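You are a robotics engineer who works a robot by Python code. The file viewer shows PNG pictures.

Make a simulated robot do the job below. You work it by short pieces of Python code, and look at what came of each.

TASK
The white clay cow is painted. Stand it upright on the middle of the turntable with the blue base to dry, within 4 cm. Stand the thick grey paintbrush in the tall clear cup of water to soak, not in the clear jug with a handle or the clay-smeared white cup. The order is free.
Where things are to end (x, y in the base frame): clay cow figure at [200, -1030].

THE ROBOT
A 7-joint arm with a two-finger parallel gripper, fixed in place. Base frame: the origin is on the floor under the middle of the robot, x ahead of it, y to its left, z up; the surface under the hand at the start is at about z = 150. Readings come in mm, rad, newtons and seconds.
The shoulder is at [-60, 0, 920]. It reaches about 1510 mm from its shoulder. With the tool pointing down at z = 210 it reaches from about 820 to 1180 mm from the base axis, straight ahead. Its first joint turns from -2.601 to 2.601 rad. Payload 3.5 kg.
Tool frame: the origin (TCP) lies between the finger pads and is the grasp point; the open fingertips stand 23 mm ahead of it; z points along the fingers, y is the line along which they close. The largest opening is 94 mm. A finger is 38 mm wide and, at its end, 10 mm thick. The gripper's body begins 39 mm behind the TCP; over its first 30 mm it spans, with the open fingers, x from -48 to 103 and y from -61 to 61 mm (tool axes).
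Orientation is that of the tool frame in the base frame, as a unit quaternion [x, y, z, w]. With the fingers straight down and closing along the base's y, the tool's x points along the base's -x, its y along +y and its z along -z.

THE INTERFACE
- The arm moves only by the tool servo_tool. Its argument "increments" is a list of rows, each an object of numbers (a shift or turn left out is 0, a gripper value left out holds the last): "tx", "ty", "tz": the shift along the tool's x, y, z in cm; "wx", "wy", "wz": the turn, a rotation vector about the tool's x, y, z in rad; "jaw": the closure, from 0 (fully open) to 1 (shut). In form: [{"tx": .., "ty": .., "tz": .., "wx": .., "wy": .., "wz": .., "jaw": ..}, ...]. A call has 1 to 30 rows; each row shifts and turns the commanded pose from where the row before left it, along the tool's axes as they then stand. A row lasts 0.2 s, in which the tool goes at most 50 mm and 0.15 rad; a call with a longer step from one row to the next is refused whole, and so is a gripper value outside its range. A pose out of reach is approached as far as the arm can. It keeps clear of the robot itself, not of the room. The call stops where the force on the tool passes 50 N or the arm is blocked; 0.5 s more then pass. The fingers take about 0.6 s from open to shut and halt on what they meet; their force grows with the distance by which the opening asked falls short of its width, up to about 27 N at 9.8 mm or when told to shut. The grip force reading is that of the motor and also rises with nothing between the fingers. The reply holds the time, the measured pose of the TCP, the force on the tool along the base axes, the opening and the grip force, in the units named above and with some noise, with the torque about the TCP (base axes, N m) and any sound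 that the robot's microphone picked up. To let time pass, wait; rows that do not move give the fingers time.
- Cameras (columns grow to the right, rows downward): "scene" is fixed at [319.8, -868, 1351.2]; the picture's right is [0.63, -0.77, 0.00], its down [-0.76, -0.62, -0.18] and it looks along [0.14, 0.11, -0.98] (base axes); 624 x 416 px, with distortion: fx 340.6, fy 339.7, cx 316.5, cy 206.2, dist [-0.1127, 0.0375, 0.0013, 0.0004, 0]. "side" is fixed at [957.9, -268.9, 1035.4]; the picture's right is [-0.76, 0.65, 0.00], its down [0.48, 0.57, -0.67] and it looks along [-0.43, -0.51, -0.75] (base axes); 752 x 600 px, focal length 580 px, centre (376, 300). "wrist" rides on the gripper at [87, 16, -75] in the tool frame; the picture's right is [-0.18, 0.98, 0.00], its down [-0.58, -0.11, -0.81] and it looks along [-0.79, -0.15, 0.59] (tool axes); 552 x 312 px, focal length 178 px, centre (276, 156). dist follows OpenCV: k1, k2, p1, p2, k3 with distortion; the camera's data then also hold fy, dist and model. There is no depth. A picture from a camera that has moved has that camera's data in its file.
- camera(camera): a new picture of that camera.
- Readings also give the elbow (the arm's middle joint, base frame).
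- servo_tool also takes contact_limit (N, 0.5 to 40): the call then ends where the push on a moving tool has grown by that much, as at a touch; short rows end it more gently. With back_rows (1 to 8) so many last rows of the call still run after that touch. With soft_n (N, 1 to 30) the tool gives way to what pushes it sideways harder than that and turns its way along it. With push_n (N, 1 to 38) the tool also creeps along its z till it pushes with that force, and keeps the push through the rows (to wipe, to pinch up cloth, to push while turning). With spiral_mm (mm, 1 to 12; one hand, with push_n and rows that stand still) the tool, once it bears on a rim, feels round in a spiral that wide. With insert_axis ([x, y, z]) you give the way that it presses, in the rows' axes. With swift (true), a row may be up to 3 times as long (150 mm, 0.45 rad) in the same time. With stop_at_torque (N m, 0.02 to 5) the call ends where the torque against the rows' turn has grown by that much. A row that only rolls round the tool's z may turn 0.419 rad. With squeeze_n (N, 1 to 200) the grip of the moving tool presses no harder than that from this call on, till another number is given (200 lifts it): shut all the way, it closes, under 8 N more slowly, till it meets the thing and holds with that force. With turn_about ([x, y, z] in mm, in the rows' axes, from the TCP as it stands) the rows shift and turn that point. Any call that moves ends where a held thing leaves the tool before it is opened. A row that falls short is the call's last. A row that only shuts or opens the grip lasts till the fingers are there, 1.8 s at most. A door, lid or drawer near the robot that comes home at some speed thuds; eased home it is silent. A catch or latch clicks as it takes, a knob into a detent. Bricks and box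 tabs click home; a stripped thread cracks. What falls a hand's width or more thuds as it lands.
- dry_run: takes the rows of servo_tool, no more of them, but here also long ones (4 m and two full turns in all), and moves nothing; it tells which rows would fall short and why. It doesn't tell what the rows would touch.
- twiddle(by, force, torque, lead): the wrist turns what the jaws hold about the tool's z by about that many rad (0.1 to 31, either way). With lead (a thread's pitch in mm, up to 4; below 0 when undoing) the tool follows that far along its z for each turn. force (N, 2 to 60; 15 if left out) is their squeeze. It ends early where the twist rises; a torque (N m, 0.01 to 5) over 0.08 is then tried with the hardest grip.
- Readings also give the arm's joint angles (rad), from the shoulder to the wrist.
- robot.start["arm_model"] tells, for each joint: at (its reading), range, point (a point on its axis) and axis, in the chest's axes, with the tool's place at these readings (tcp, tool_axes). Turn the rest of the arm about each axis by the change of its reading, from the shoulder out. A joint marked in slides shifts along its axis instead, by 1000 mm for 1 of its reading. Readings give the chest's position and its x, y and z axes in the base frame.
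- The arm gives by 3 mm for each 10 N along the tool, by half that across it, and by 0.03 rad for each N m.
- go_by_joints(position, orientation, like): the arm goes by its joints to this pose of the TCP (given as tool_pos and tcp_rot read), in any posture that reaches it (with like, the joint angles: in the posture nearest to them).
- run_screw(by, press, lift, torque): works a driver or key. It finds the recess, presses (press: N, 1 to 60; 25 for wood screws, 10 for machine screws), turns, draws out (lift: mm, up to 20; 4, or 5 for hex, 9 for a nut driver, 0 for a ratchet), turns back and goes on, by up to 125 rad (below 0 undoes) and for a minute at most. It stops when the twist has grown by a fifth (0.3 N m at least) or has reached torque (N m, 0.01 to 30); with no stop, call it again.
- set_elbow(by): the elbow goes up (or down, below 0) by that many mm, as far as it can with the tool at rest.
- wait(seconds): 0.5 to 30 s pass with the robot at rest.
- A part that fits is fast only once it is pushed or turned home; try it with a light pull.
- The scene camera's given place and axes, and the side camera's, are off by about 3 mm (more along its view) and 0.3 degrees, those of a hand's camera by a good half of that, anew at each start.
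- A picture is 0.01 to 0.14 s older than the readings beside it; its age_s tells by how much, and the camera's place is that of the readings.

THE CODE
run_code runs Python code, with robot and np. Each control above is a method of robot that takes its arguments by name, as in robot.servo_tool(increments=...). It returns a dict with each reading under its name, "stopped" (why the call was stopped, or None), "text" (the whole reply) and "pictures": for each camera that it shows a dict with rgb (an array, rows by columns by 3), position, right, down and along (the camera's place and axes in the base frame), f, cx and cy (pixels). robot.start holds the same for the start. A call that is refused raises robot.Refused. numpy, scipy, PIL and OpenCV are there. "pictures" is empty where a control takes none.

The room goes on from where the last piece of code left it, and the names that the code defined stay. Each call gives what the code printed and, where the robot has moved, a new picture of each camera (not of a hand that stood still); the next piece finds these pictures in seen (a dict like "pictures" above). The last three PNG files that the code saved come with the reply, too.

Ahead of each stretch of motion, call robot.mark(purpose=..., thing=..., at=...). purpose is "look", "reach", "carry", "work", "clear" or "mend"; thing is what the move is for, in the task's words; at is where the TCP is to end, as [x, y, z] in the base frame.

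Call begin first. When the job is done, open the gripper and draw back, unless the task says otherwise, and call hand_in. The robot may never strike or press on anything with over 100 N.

Request:
begin()

```text
The code runs in /workdir/runs/start0.
clock: 0.0
tool_pos: [203.2, -811.4, 601.8]
tcp_rot: [0.0, 1.0, 0.001, 0.001]
contact_force: [-0.1, 0.0, 0.6]
moment: [0.03, 0.01, 0.0]
grip_width: 94.3
grip_force: 0.1
joint angles: [1.257, 1.401, 0.169, 0.155, 0.0, -1.4, -1.257]
elbow: [172.8, -716.7, 793.1]
chest position: [-61.0, -0.9, 919.8]
chest axes: [[1.0, 0.0002, 0.0006], [-0.0002, 1.0, 0.0012], [-0.0006, -0.0012, 1.0]]
at 0 s; pictures: scene, wrist, side
```

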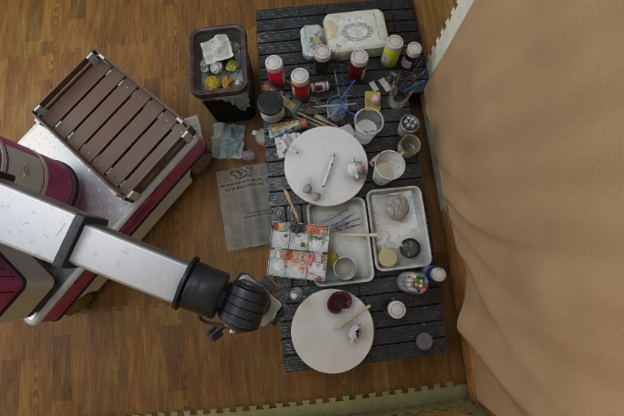

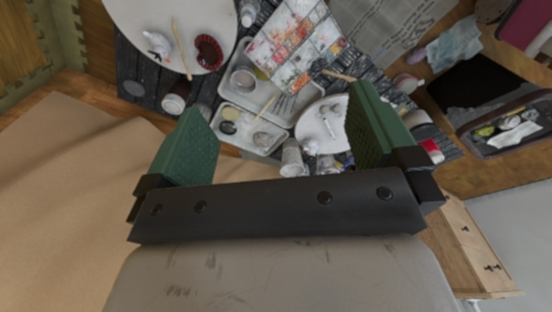

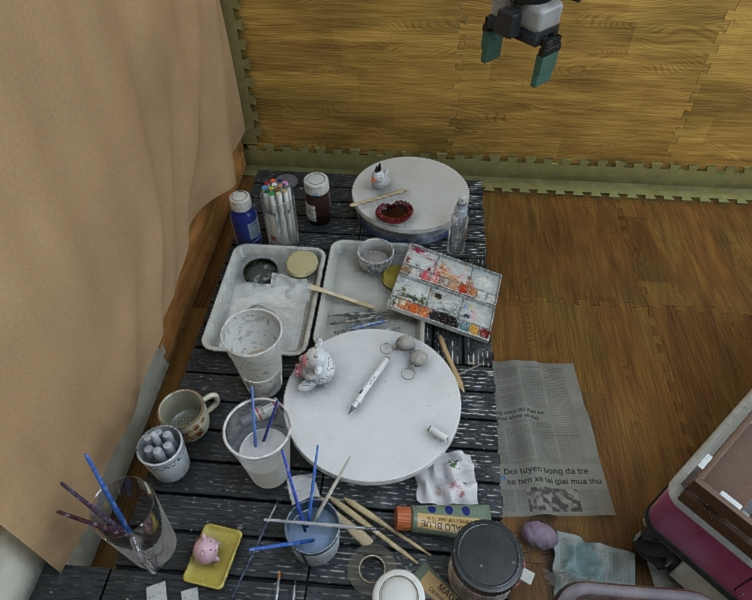

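```python
import cv2
from PIL import Image
print(robot.start.keys())
P=robot.start['pictures']
for k,v in P.items():
    print(k,{a:b for a,b in v.items() if a!='rgb'}, v['rgb'].shape)
print(robot.start['arm_model'])
def crop(p,box,s,name):
    im=Image.fromarray(p['rgb'] if isinstance(p,dict) else p).crop(box)
    im=im.resize((im.width*s,im.height*s),Image.BICUBIC); im.save(name)
crop(P['side'],(30,280,430,600),3,'a.png')
crop(P['scene'],(240,0,460,220),5,'b.png')
crop(P['scene'],(240,180,460,400),5,'c.png')
```

```text
dict_keys(['stopped', 'text', 'clock', 'tool_pos', 'tcp_rot', 'contact_force', 'moment', 'grip_width', 'grip_force', 'joint angles', 'elbow', 'chest position', 'chest axes', 'pictures', 'arm_model'])
scene {'position': array([ 319.8, -868. , 1351.2]), 'right': array([ 0.6326, -0.7745,  0.    ]), 'down': array([-0.7617, -0.6222, -0.1809]), 'along': array([ 0.1401,  0.1144, -0.9835]), 'f': 340.6, 'cx': 316.5, 'cy': 206.2, 'fy': 339.7, 'dist': array([-0.1127,  0.0375,  0.0013,  0.0004,  0.    ]), 'model': 'radial', 'age_s': 0.069} (416, 624, 3)
wrist {'position': array([ 116.3, -793.6,  674.5]), 'right': array([ 1.855e-01,  9.827e-01, -9.000e-04]), 'down': array([ 0.5793, -0.1086,  0.8078]), 'along': array([ 0.7937, -0.1504, -0.5894]), 'f': 177.6, 'cx': 276.0, 'cy': 156.0, 'age_s': 0.025} (312, 552, 3)
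side {'position': array([ 957.9, -268.9, 1035.4]), 'right': array([-0.762 ,  0.6475,  0.    ]), 'down': array([ 0.4826,  0.5679, -0.6668]), 'along': array([-0.4318, -0.5081, -0.7452]), 'f': 580.5, 'cx': 376.0, 'cy': 300.0, 'age_s': 0.077} (600, 752, 3)
{'at': [1.25629, 1.40202, 0.1693, 0.15481, 0.00052, -1.40045, -1.25646], 'range': [[-2.56563, 2.56563], [0.66323, 2.40855], [0.0, 0.40143], [0.0, 0.40143], [-2.86234, 2.86234], [-2.00713, 2.00713], [-3.00197, 3.00197]], 'point': [[0.4, 0.9, -129.1], [0.5, 1.1, 0.9], [180.1, -551.5, -97.5], [233.4, -715.5, -126.7], [233.4, -715.5, -126.7], [263.9, -809.2, -143.4], [263.9, -809.4, -208.4]], 'axis': [[-0.0006, -0.0012, -1.0], [-0.951, -0.3093, 0.0009], [0.3048, -0.9377, -0.167], [0.3048, -0.9377, -0.167], [0.3048, -0.9377, -0.167], [-0.951, -0.3092, 0.0004], [0.0004, -0.0027, -1.0]], 'slides': [False, False, True, True, False, False, False], 'tcp': [264.0, -809.7, -315.4], 'tool_axes': [[-1.0, -0.0001, -0.0004], [-0.0001, 1.0, -0.0027], [0.0004, -0.0027, -1.0]]}
at 0 s; pictures: a.png, b.png, c.png
```

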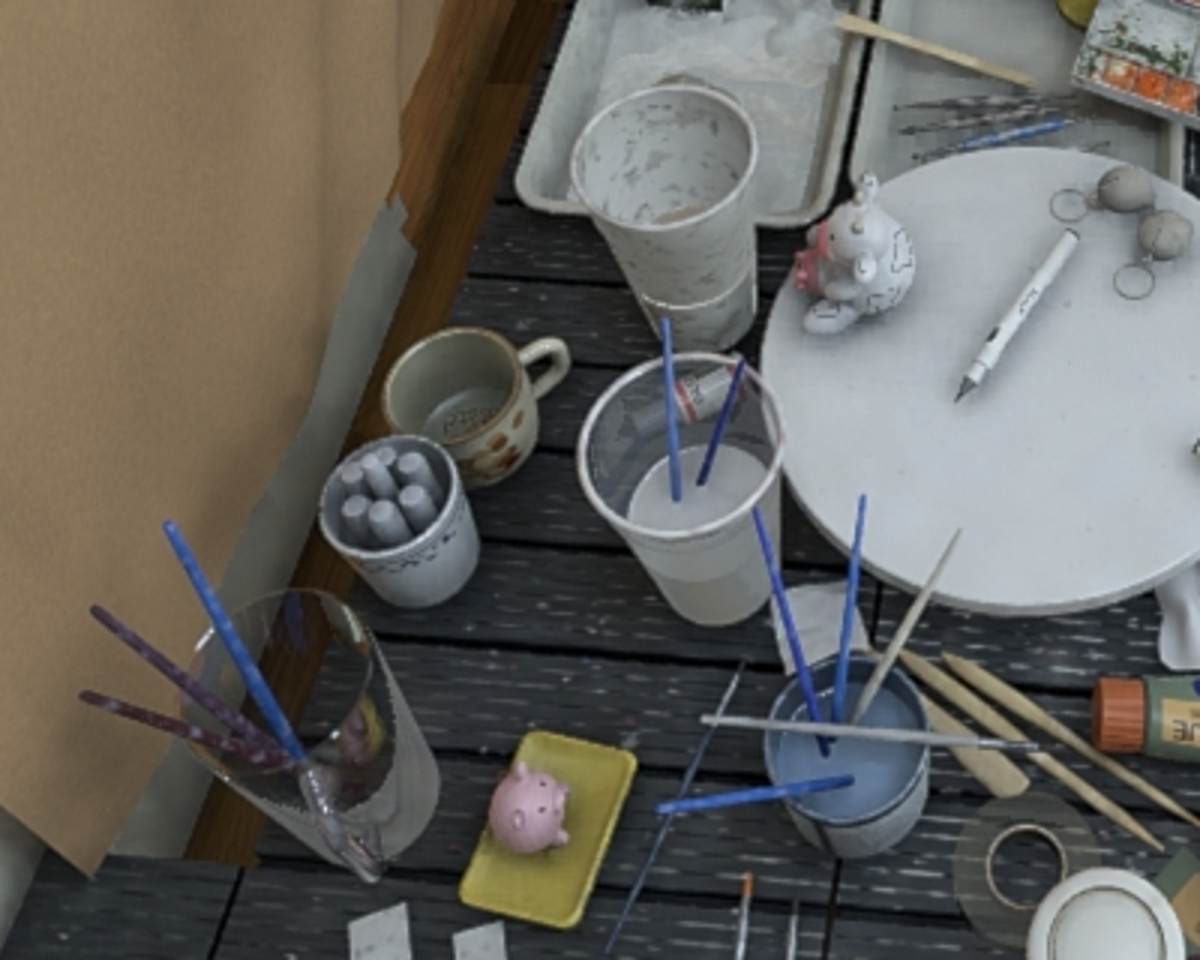

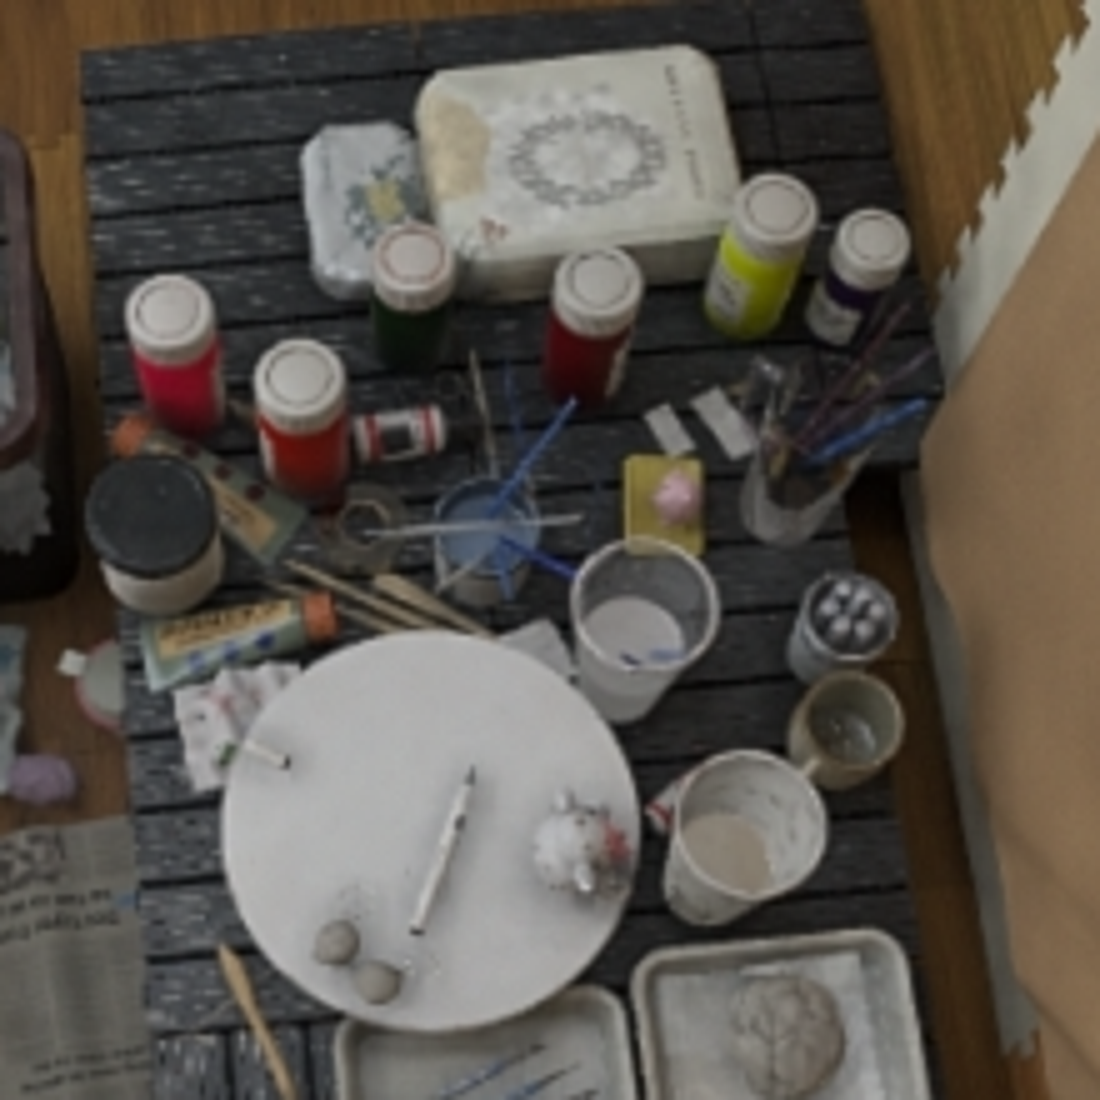

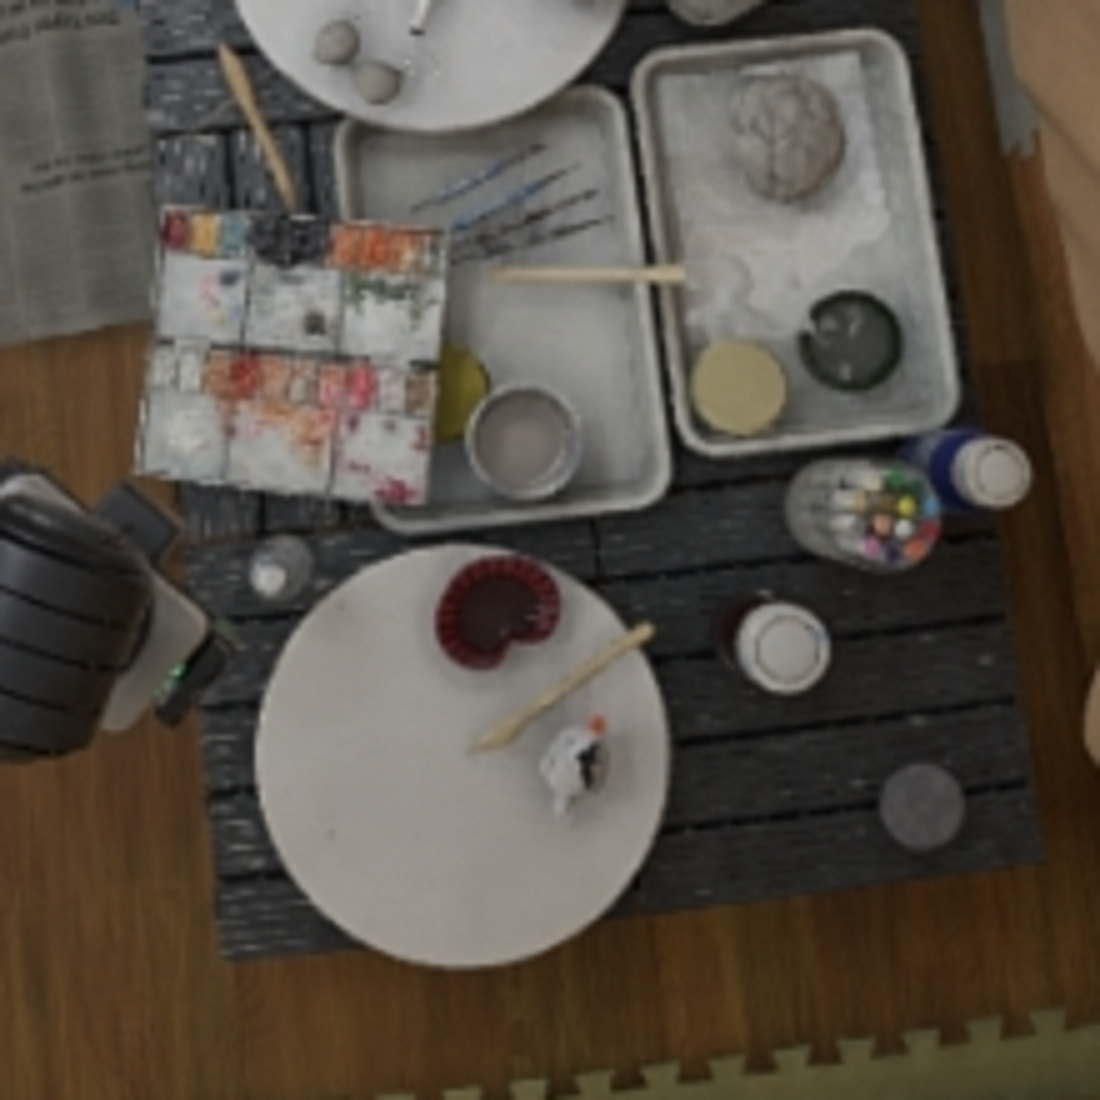

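```python
def avg(cam,n=12):
    L=[]
    for i in range(n):
        r=robot.camera(camera=cam); p=r['pictures'][cam]; L.append(p['rgb'].astype(np.float32))
    p=dict(p); p['rgb']=np.clip(np.mean(L,0)+.5,0,255).astype(np.uint8); p['fl']=np.mean(L,0)
    print(cam,'std',np.std(L,0).mean(), r.get('clock'))
    return p
S=avg('scene'); D=avg('side'); W=avg('wrist')
def ray(p,u,v):
    if 'dist' in p:
        K=np.array([[p['f'],0,p['cx']],[0,p['fy'],p['cy']],[0,0,1]])
        x,y=cv2.undistortPoints(np.array([[[u,v]]],float),K,np.array(p['dist']))[0,0]
    else:
        x,y=(u-p['cx'])/p['f'],(v-p['cy'])/p['f']
    d=x*np.array(p['right'])+y*np.array(p['down'])+np.array(p['along'])
    return np.array(p['position']),d/np.linalg.norm(d)
def proj(p,X):
    X=np.atleast_2d(X)-np.array(p['position'])
    z=X@p['along']; x=X@p['right']/z; y=X@p['down']/z
    if 'dist' in p:
        k1,k2,p1,p2,k3=p['dist']; r2=x*x+y*y; s=1+k1*r2+k2*r2**2+k3*r2**3
        x,y=x*s+2*p1*x*y+p2*(r2+2*x*x), y*s+p1*(r2+2*y*y)+2*p2*x*y
    return np.stack([p['cx']+p['f']*x,p['cy']+p.get('fy',p['f'])*y],1)
def atz(p,u,v,z):
    o,d=ray(p,u,v); return o+d*(z-o[2])/d[2]
def tri(*obs):
    A=np.zeros((3,3));b=np.zeros(3);R=[ray(*o) for o in obs]
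    for o,d in R:
        M=np.eye(3)-np.outer(d,d);A+=M;b+=M@o
    X=np.linalg.solve(A,b)
    return X.round(1),[round(float(np.linalg.norm(np.cross(X-o,d))),1) for o,d in R]
from PIL import ImageDraw
def zoom(p,box,s,name,pts=None,gain=1.0,grid=10,lines=None):
    a=np.clip(p['rgb'].astype(float)*gain,0,255).astype(np.uint8)
    im=Image.fromarray(a).crop(box); im=im.resize((im.width*s,im.height*s),Image.LANCZOS)
    d=ImageDraw.Draw(im)
    f=lambda q:((q[0]+.5-box[0])*s,(q[1]+.5-box[1])*s)
    if grid:
        for u in range((box[0]//grid+1)*grid,box[2],grid):
            x=f((u,0))[0]; d.line([(x,0),(x,8)],fill='yellow'); d.text((x+2,8),str(u),fill='yellow')
        for v in range((box[1]//grid+1)*grid,box[3],grid):
            y=f((0,v))[1]; d.line([(0,y),(8,y)],fill='yellow'); d.text((10,y-5),str(v),fill='yellow')
    if pts is not None:
        for q in proj(p,pts):
            x,y=f(q); d.ellipse([x-1.5,y-1.5,x+1.5,y+1.5],fill='lime')
    if lines is not None:
        for L in lines:
            d.line([f(q) for q in proj(p,np.array(L))],fill='cyan')
    im.save(name)
zoom(D,(250,430,420,600),7,'a.png')
zoom(S,(305,60,395,150),12,'b.png',gain=1.4)
zoom(D,(280,325,360,405),12,'c.png')
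```

```text
scene std 0.7163869 None
side std 0.71638656 None
wrist std 3.8682349 None
at 0 s; pictures: a.png, b.png, c.png
```

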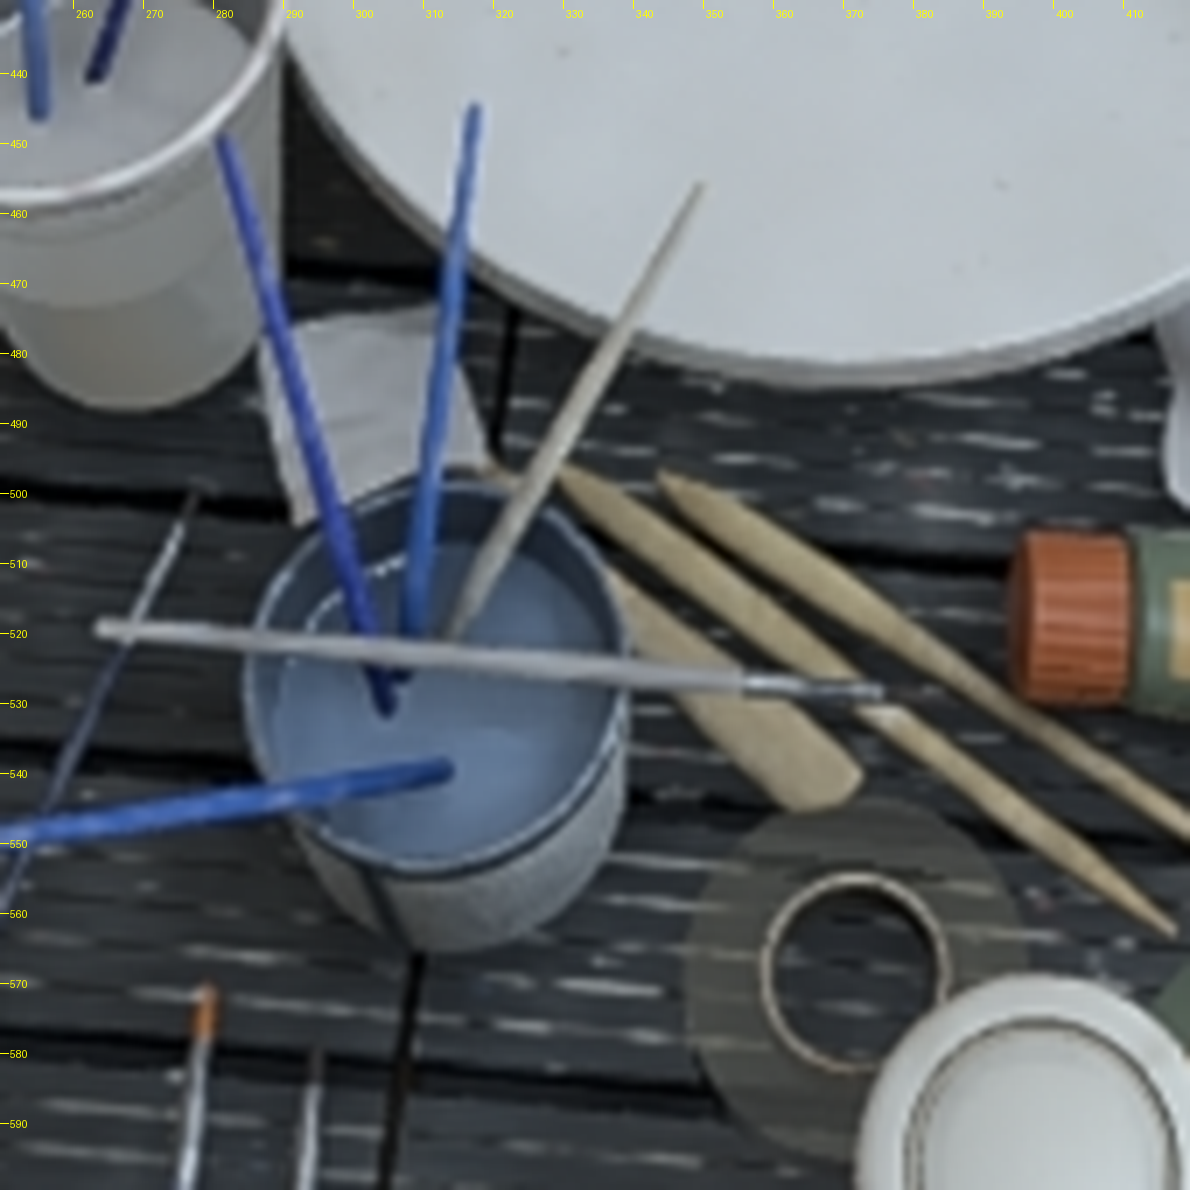

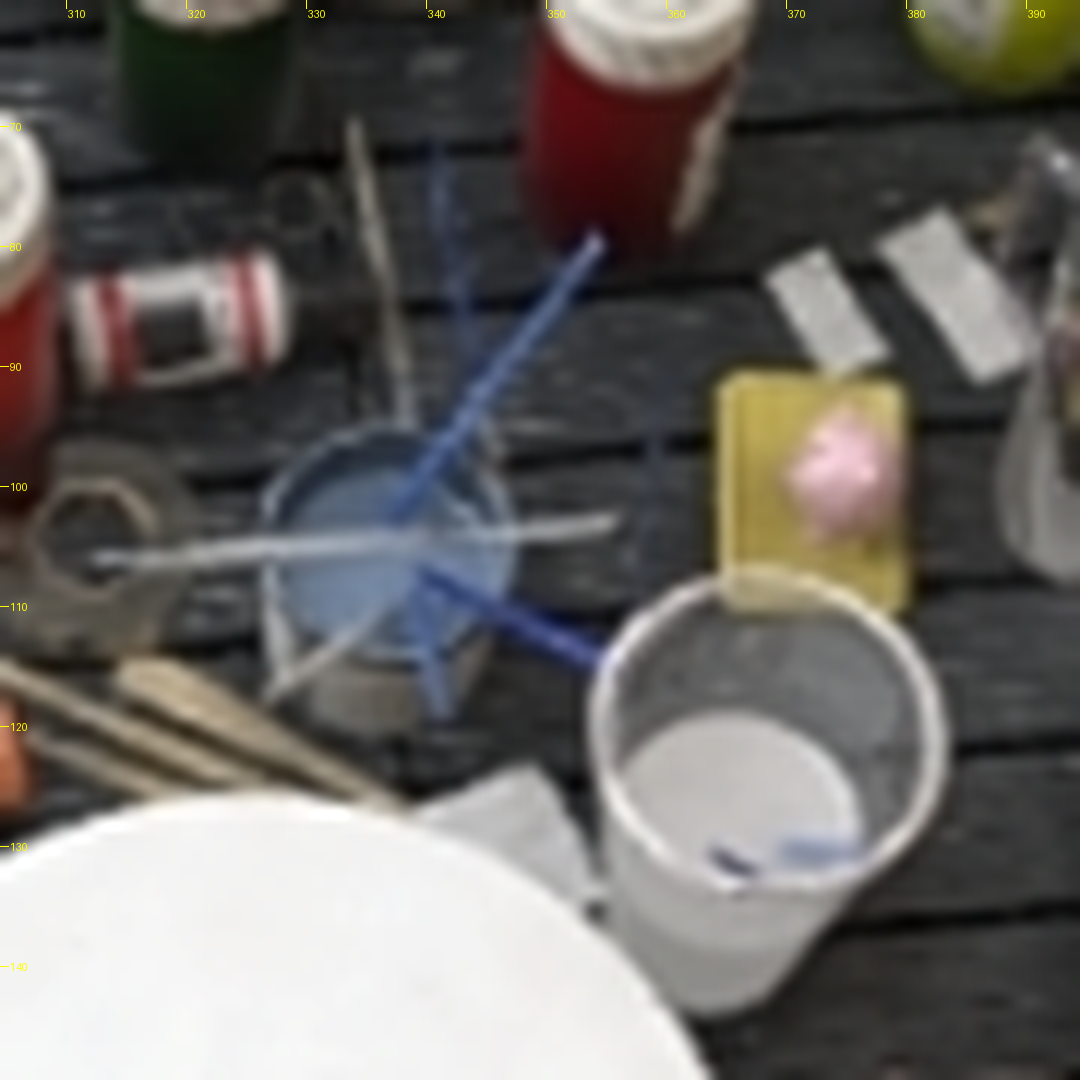

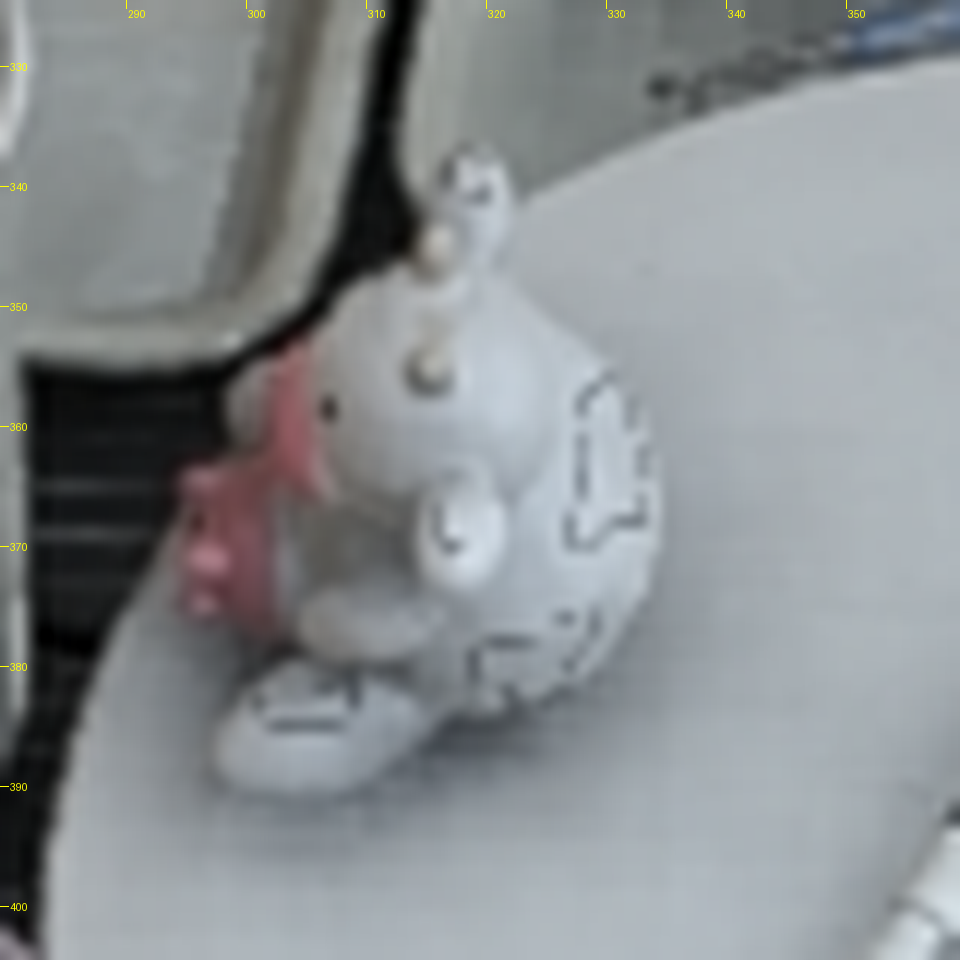

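```python
def z2(box,s,x,y): return (box[0]+x/s-.5, box[1]+y/s-.5)
bd=(250,430); bs=(305,60)
def T(a,b): return tri((D,*z2(bd,7,*a)),(S,*z2(bs,12,*b)))
print('grey handle end',T((96,628),(618,520)))
print('grey ferrule end',T((882,691),(95,560)))
print('grey ferrule start',T((745,683),(185,553)))
print('beige top',T((702,183),(268,697)))
print('blue mid top',T((476,104),(442,716)))
print('blue left top',tri((D,249,549.5),(S,*z2(bs,12,597,238))))
print('dark blue top',T((222,135),(630,675)))
print('pen tip',tri((D,348.3,413.3),(S,334.2,152.6)))
print('pen end',tri((D,387.3,357.2),(S,322.7,186)))
zoom(S,(335,148,380,193),22,'a.png',gain=1.2,grid=5)
zoom(D,(340,145,480,255),8,'b.png')
zoom(D,(210,375,310,495),9,'c.png')
```

```text
grey handle end (array([ 871.5, -608.4,  220. ]), [4.8, 4.8])
grey ferrule end (array([ 759.6, -495.9,  221.8]), [4.8, 4.8])
grey ferrule start (array([ 779.1, -515. ,  220.8]), [4.9, 4.9])
beige top (array([ 735.4, -580.1,  280. ]), [5.0, 5.0])
blue mid top (array([ 760.7, -622.2,  283.3]), [4.7, 4.7])
blue left top (array([ 911.7, -562.1,  279.4]), [5.5, 5.5])
dark blue top (array([ 804.6, -653.2,  279.7]), [2.6, 2.6])
pen tip (array([ 672.6, -666.1,  216. ]), [4.8, 4.8])
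pen end (array([ 552.2, -710.3,  216.1]), [3.6, 3.6])
at 0 s; pictures: a.png, b.png, c.png
```

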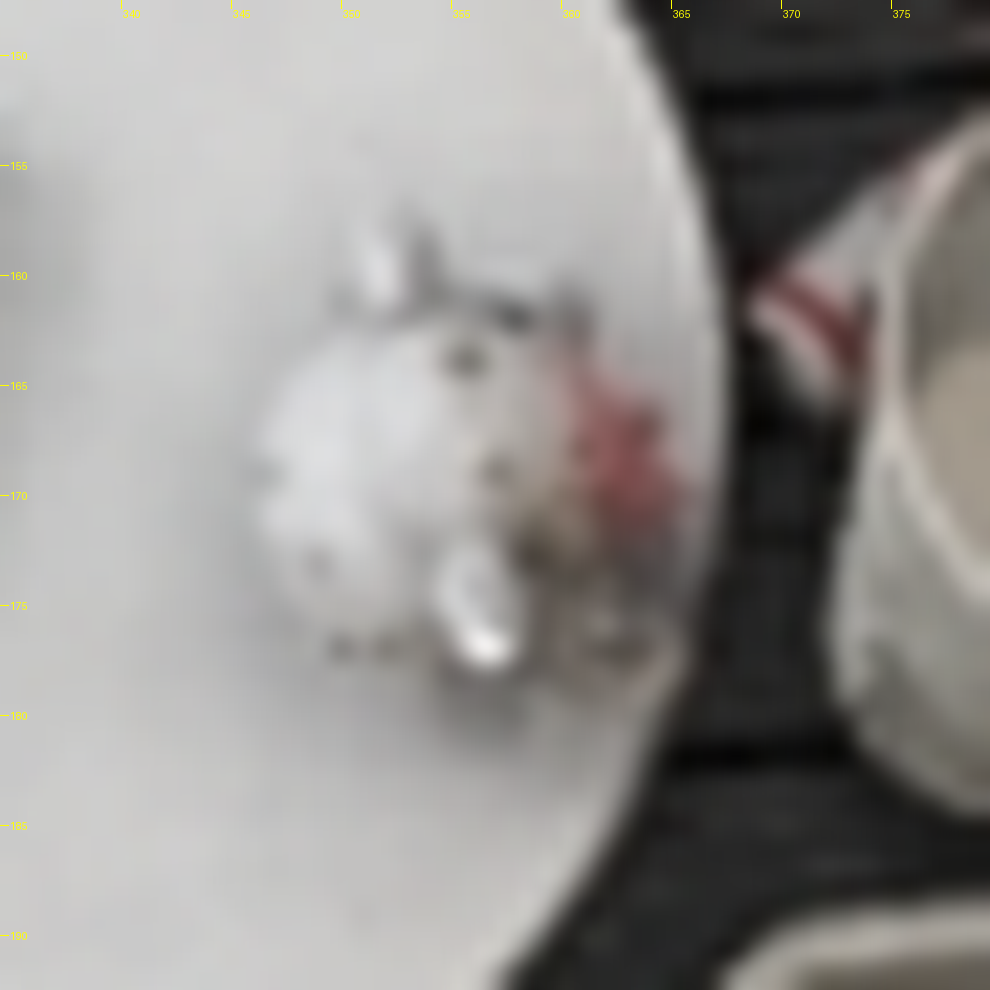

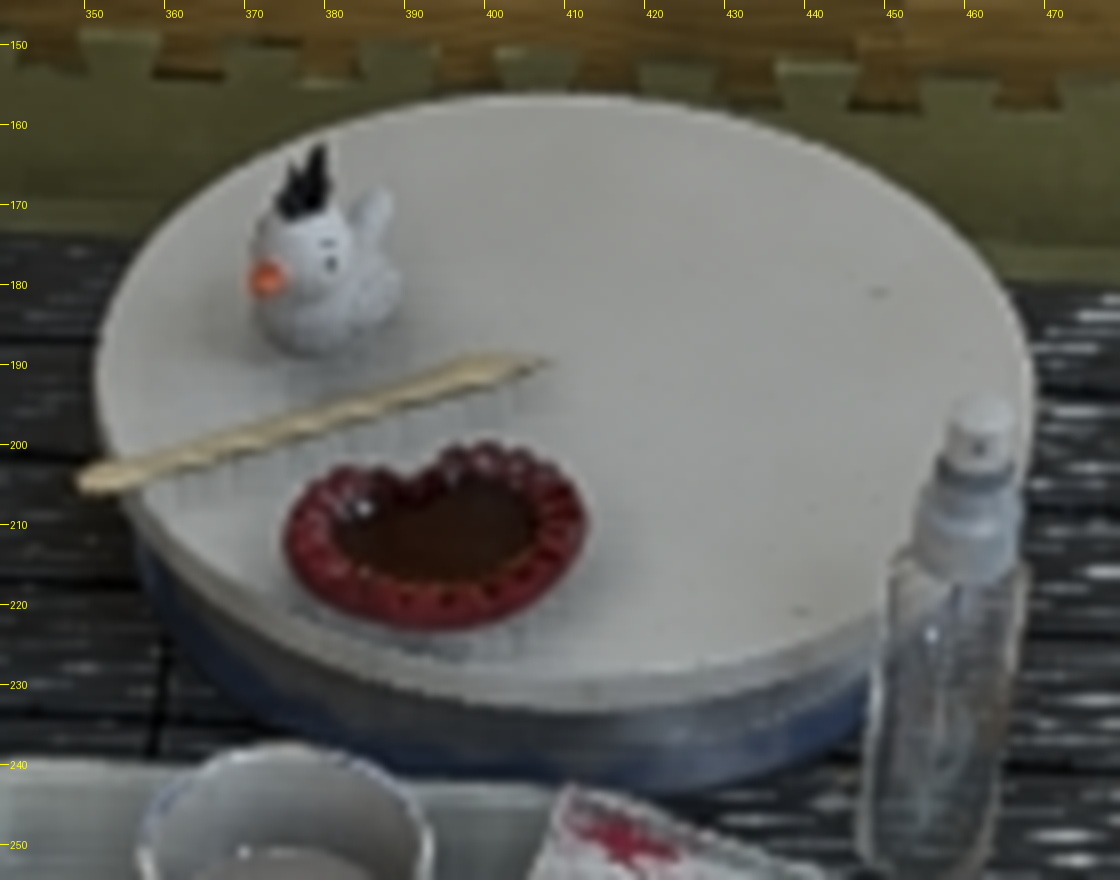

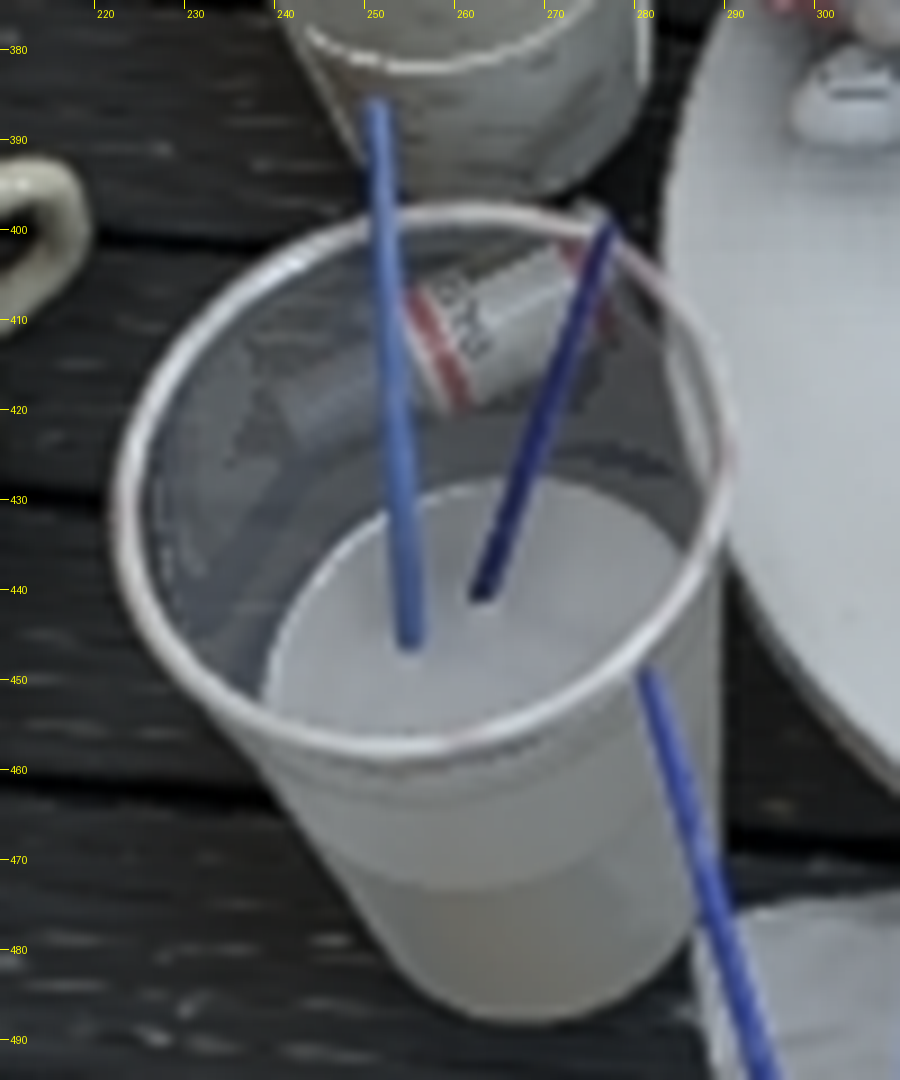

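```python
def zoom(p,box,s,name,pts=None,gain=1.0,grid=10,lines=None,gamma=1.0):
    a=p.get('fl',p['rgb']).astype(np.float32)
    a=np.clip(255*(a*gain/255)**gamma,0,255).astype(np.uint8)
    im=Image.fromarray(a).crop(box); im=im.resize((im.width*s,im.height*s),Image.BICUBIC)
    d=ImageDraw.Draw(im)
    f=lambda q:((q[0]-box[0])*s,(q[1]-box[1])*s)
    if grid:
        for u in range((box[0]//grid+1)*grid,box[2],grid):
            x=f((u,0))[0]; d.line([(x,0),(x,8)],fill='yellow'); d.text((x+2,8),str(u),fill='yellow')
        for v in range((box[1]//grid+1)*grid,box[3],grid):
            y=f((0,v))[1]; d.line([(0,y),(8,y)],fill='yellow'); d.text((10,y-5),str(v),fill='yellow')
    if pts is not None:
        for q in proj(p,pts):
            x,y=f(q); d.ellipse([x-2,y-2,x+2,y+2],fill='lime')
    if lines is not None:
        for L in lines:
            d.line([f(q) for q in proj(p,np.array(L))],fill='cyan')
    im.save(name)
from scipy.spatial.transform import Rotation as Rot
p0=np.array(robot.start['tool_pos']); R0=Rot.from_quat(robot.start['tcp_rot']).as_matrix()
def boxl(x,y,z):
    L=[]
    for zz in z: L.append([[x[0],y[0],zz],[x[1],y[0],zz],[x[1],y[1],zz],[x[0],y[1],zz],[x[0],y[0],zz]])
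    for xx in x:
        for yy in y: L.append([[xx,yy,z[0]],[xx,yy,z[1]]])
    return [np.array(l,float) for l in L]
def handl(p,R,w=94,body=True):
    L=boxl((-19,19),(w/2,w/2+10),(-39,23))+boxl((-19,19),(-w/2-10,-w/2),(-39,23))
    if body: L+=boxl((-48,103),(-61,61),(-69,-39))
    return [p+l@R.T for l in L]
zoom(D,(450,0,610,110),7,'a.png',lines=handl(p0,R0),gamma=.7)
zoom(W,(90,0,370,190),5,'b.png',gamma=.8)
zoom(S,(190,250,310,350),10,'c.png',lines=handl(p0,R0),gamma=.6)
```

```text
at 0 s; pictures: a.png, b.png, c.png
```

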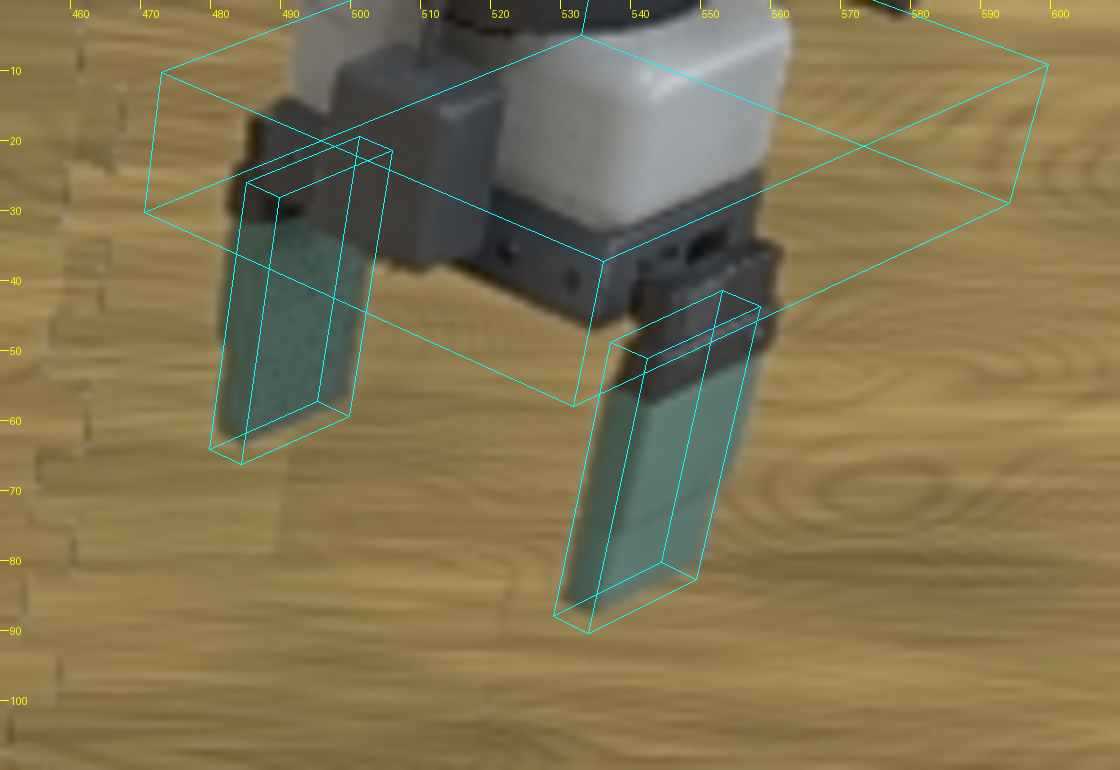

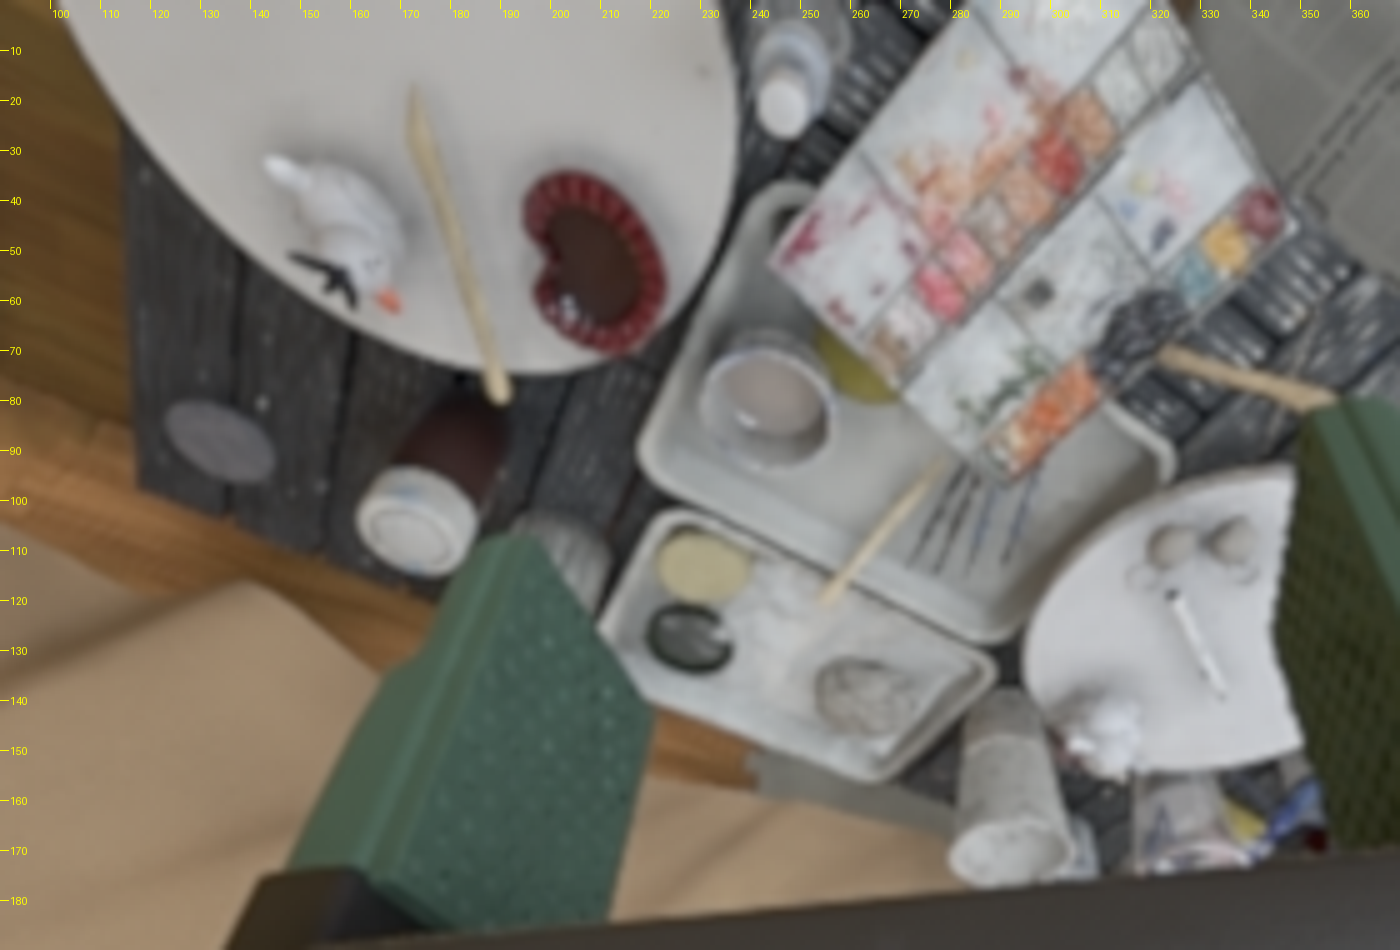

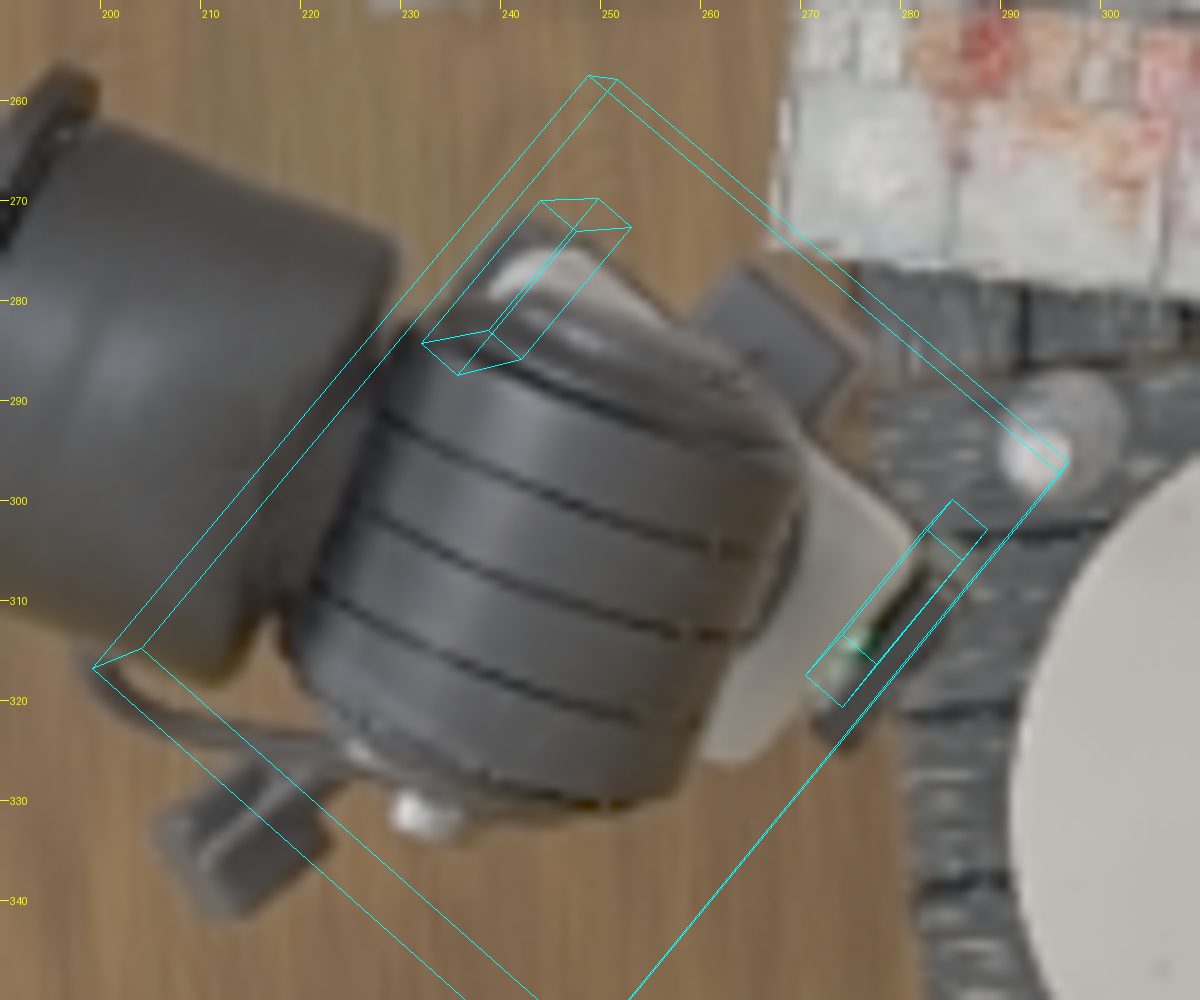

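```python
zoom(D,(280,230,510,450),5,'a.png')
zoom(S,(260,140,390,290),8,'b.png')
zoom(S,(350,30,450,170),8,'c.png',gamma=.7)
```

```text
at 0 s; pictures: a.png, b.png, c.png
```

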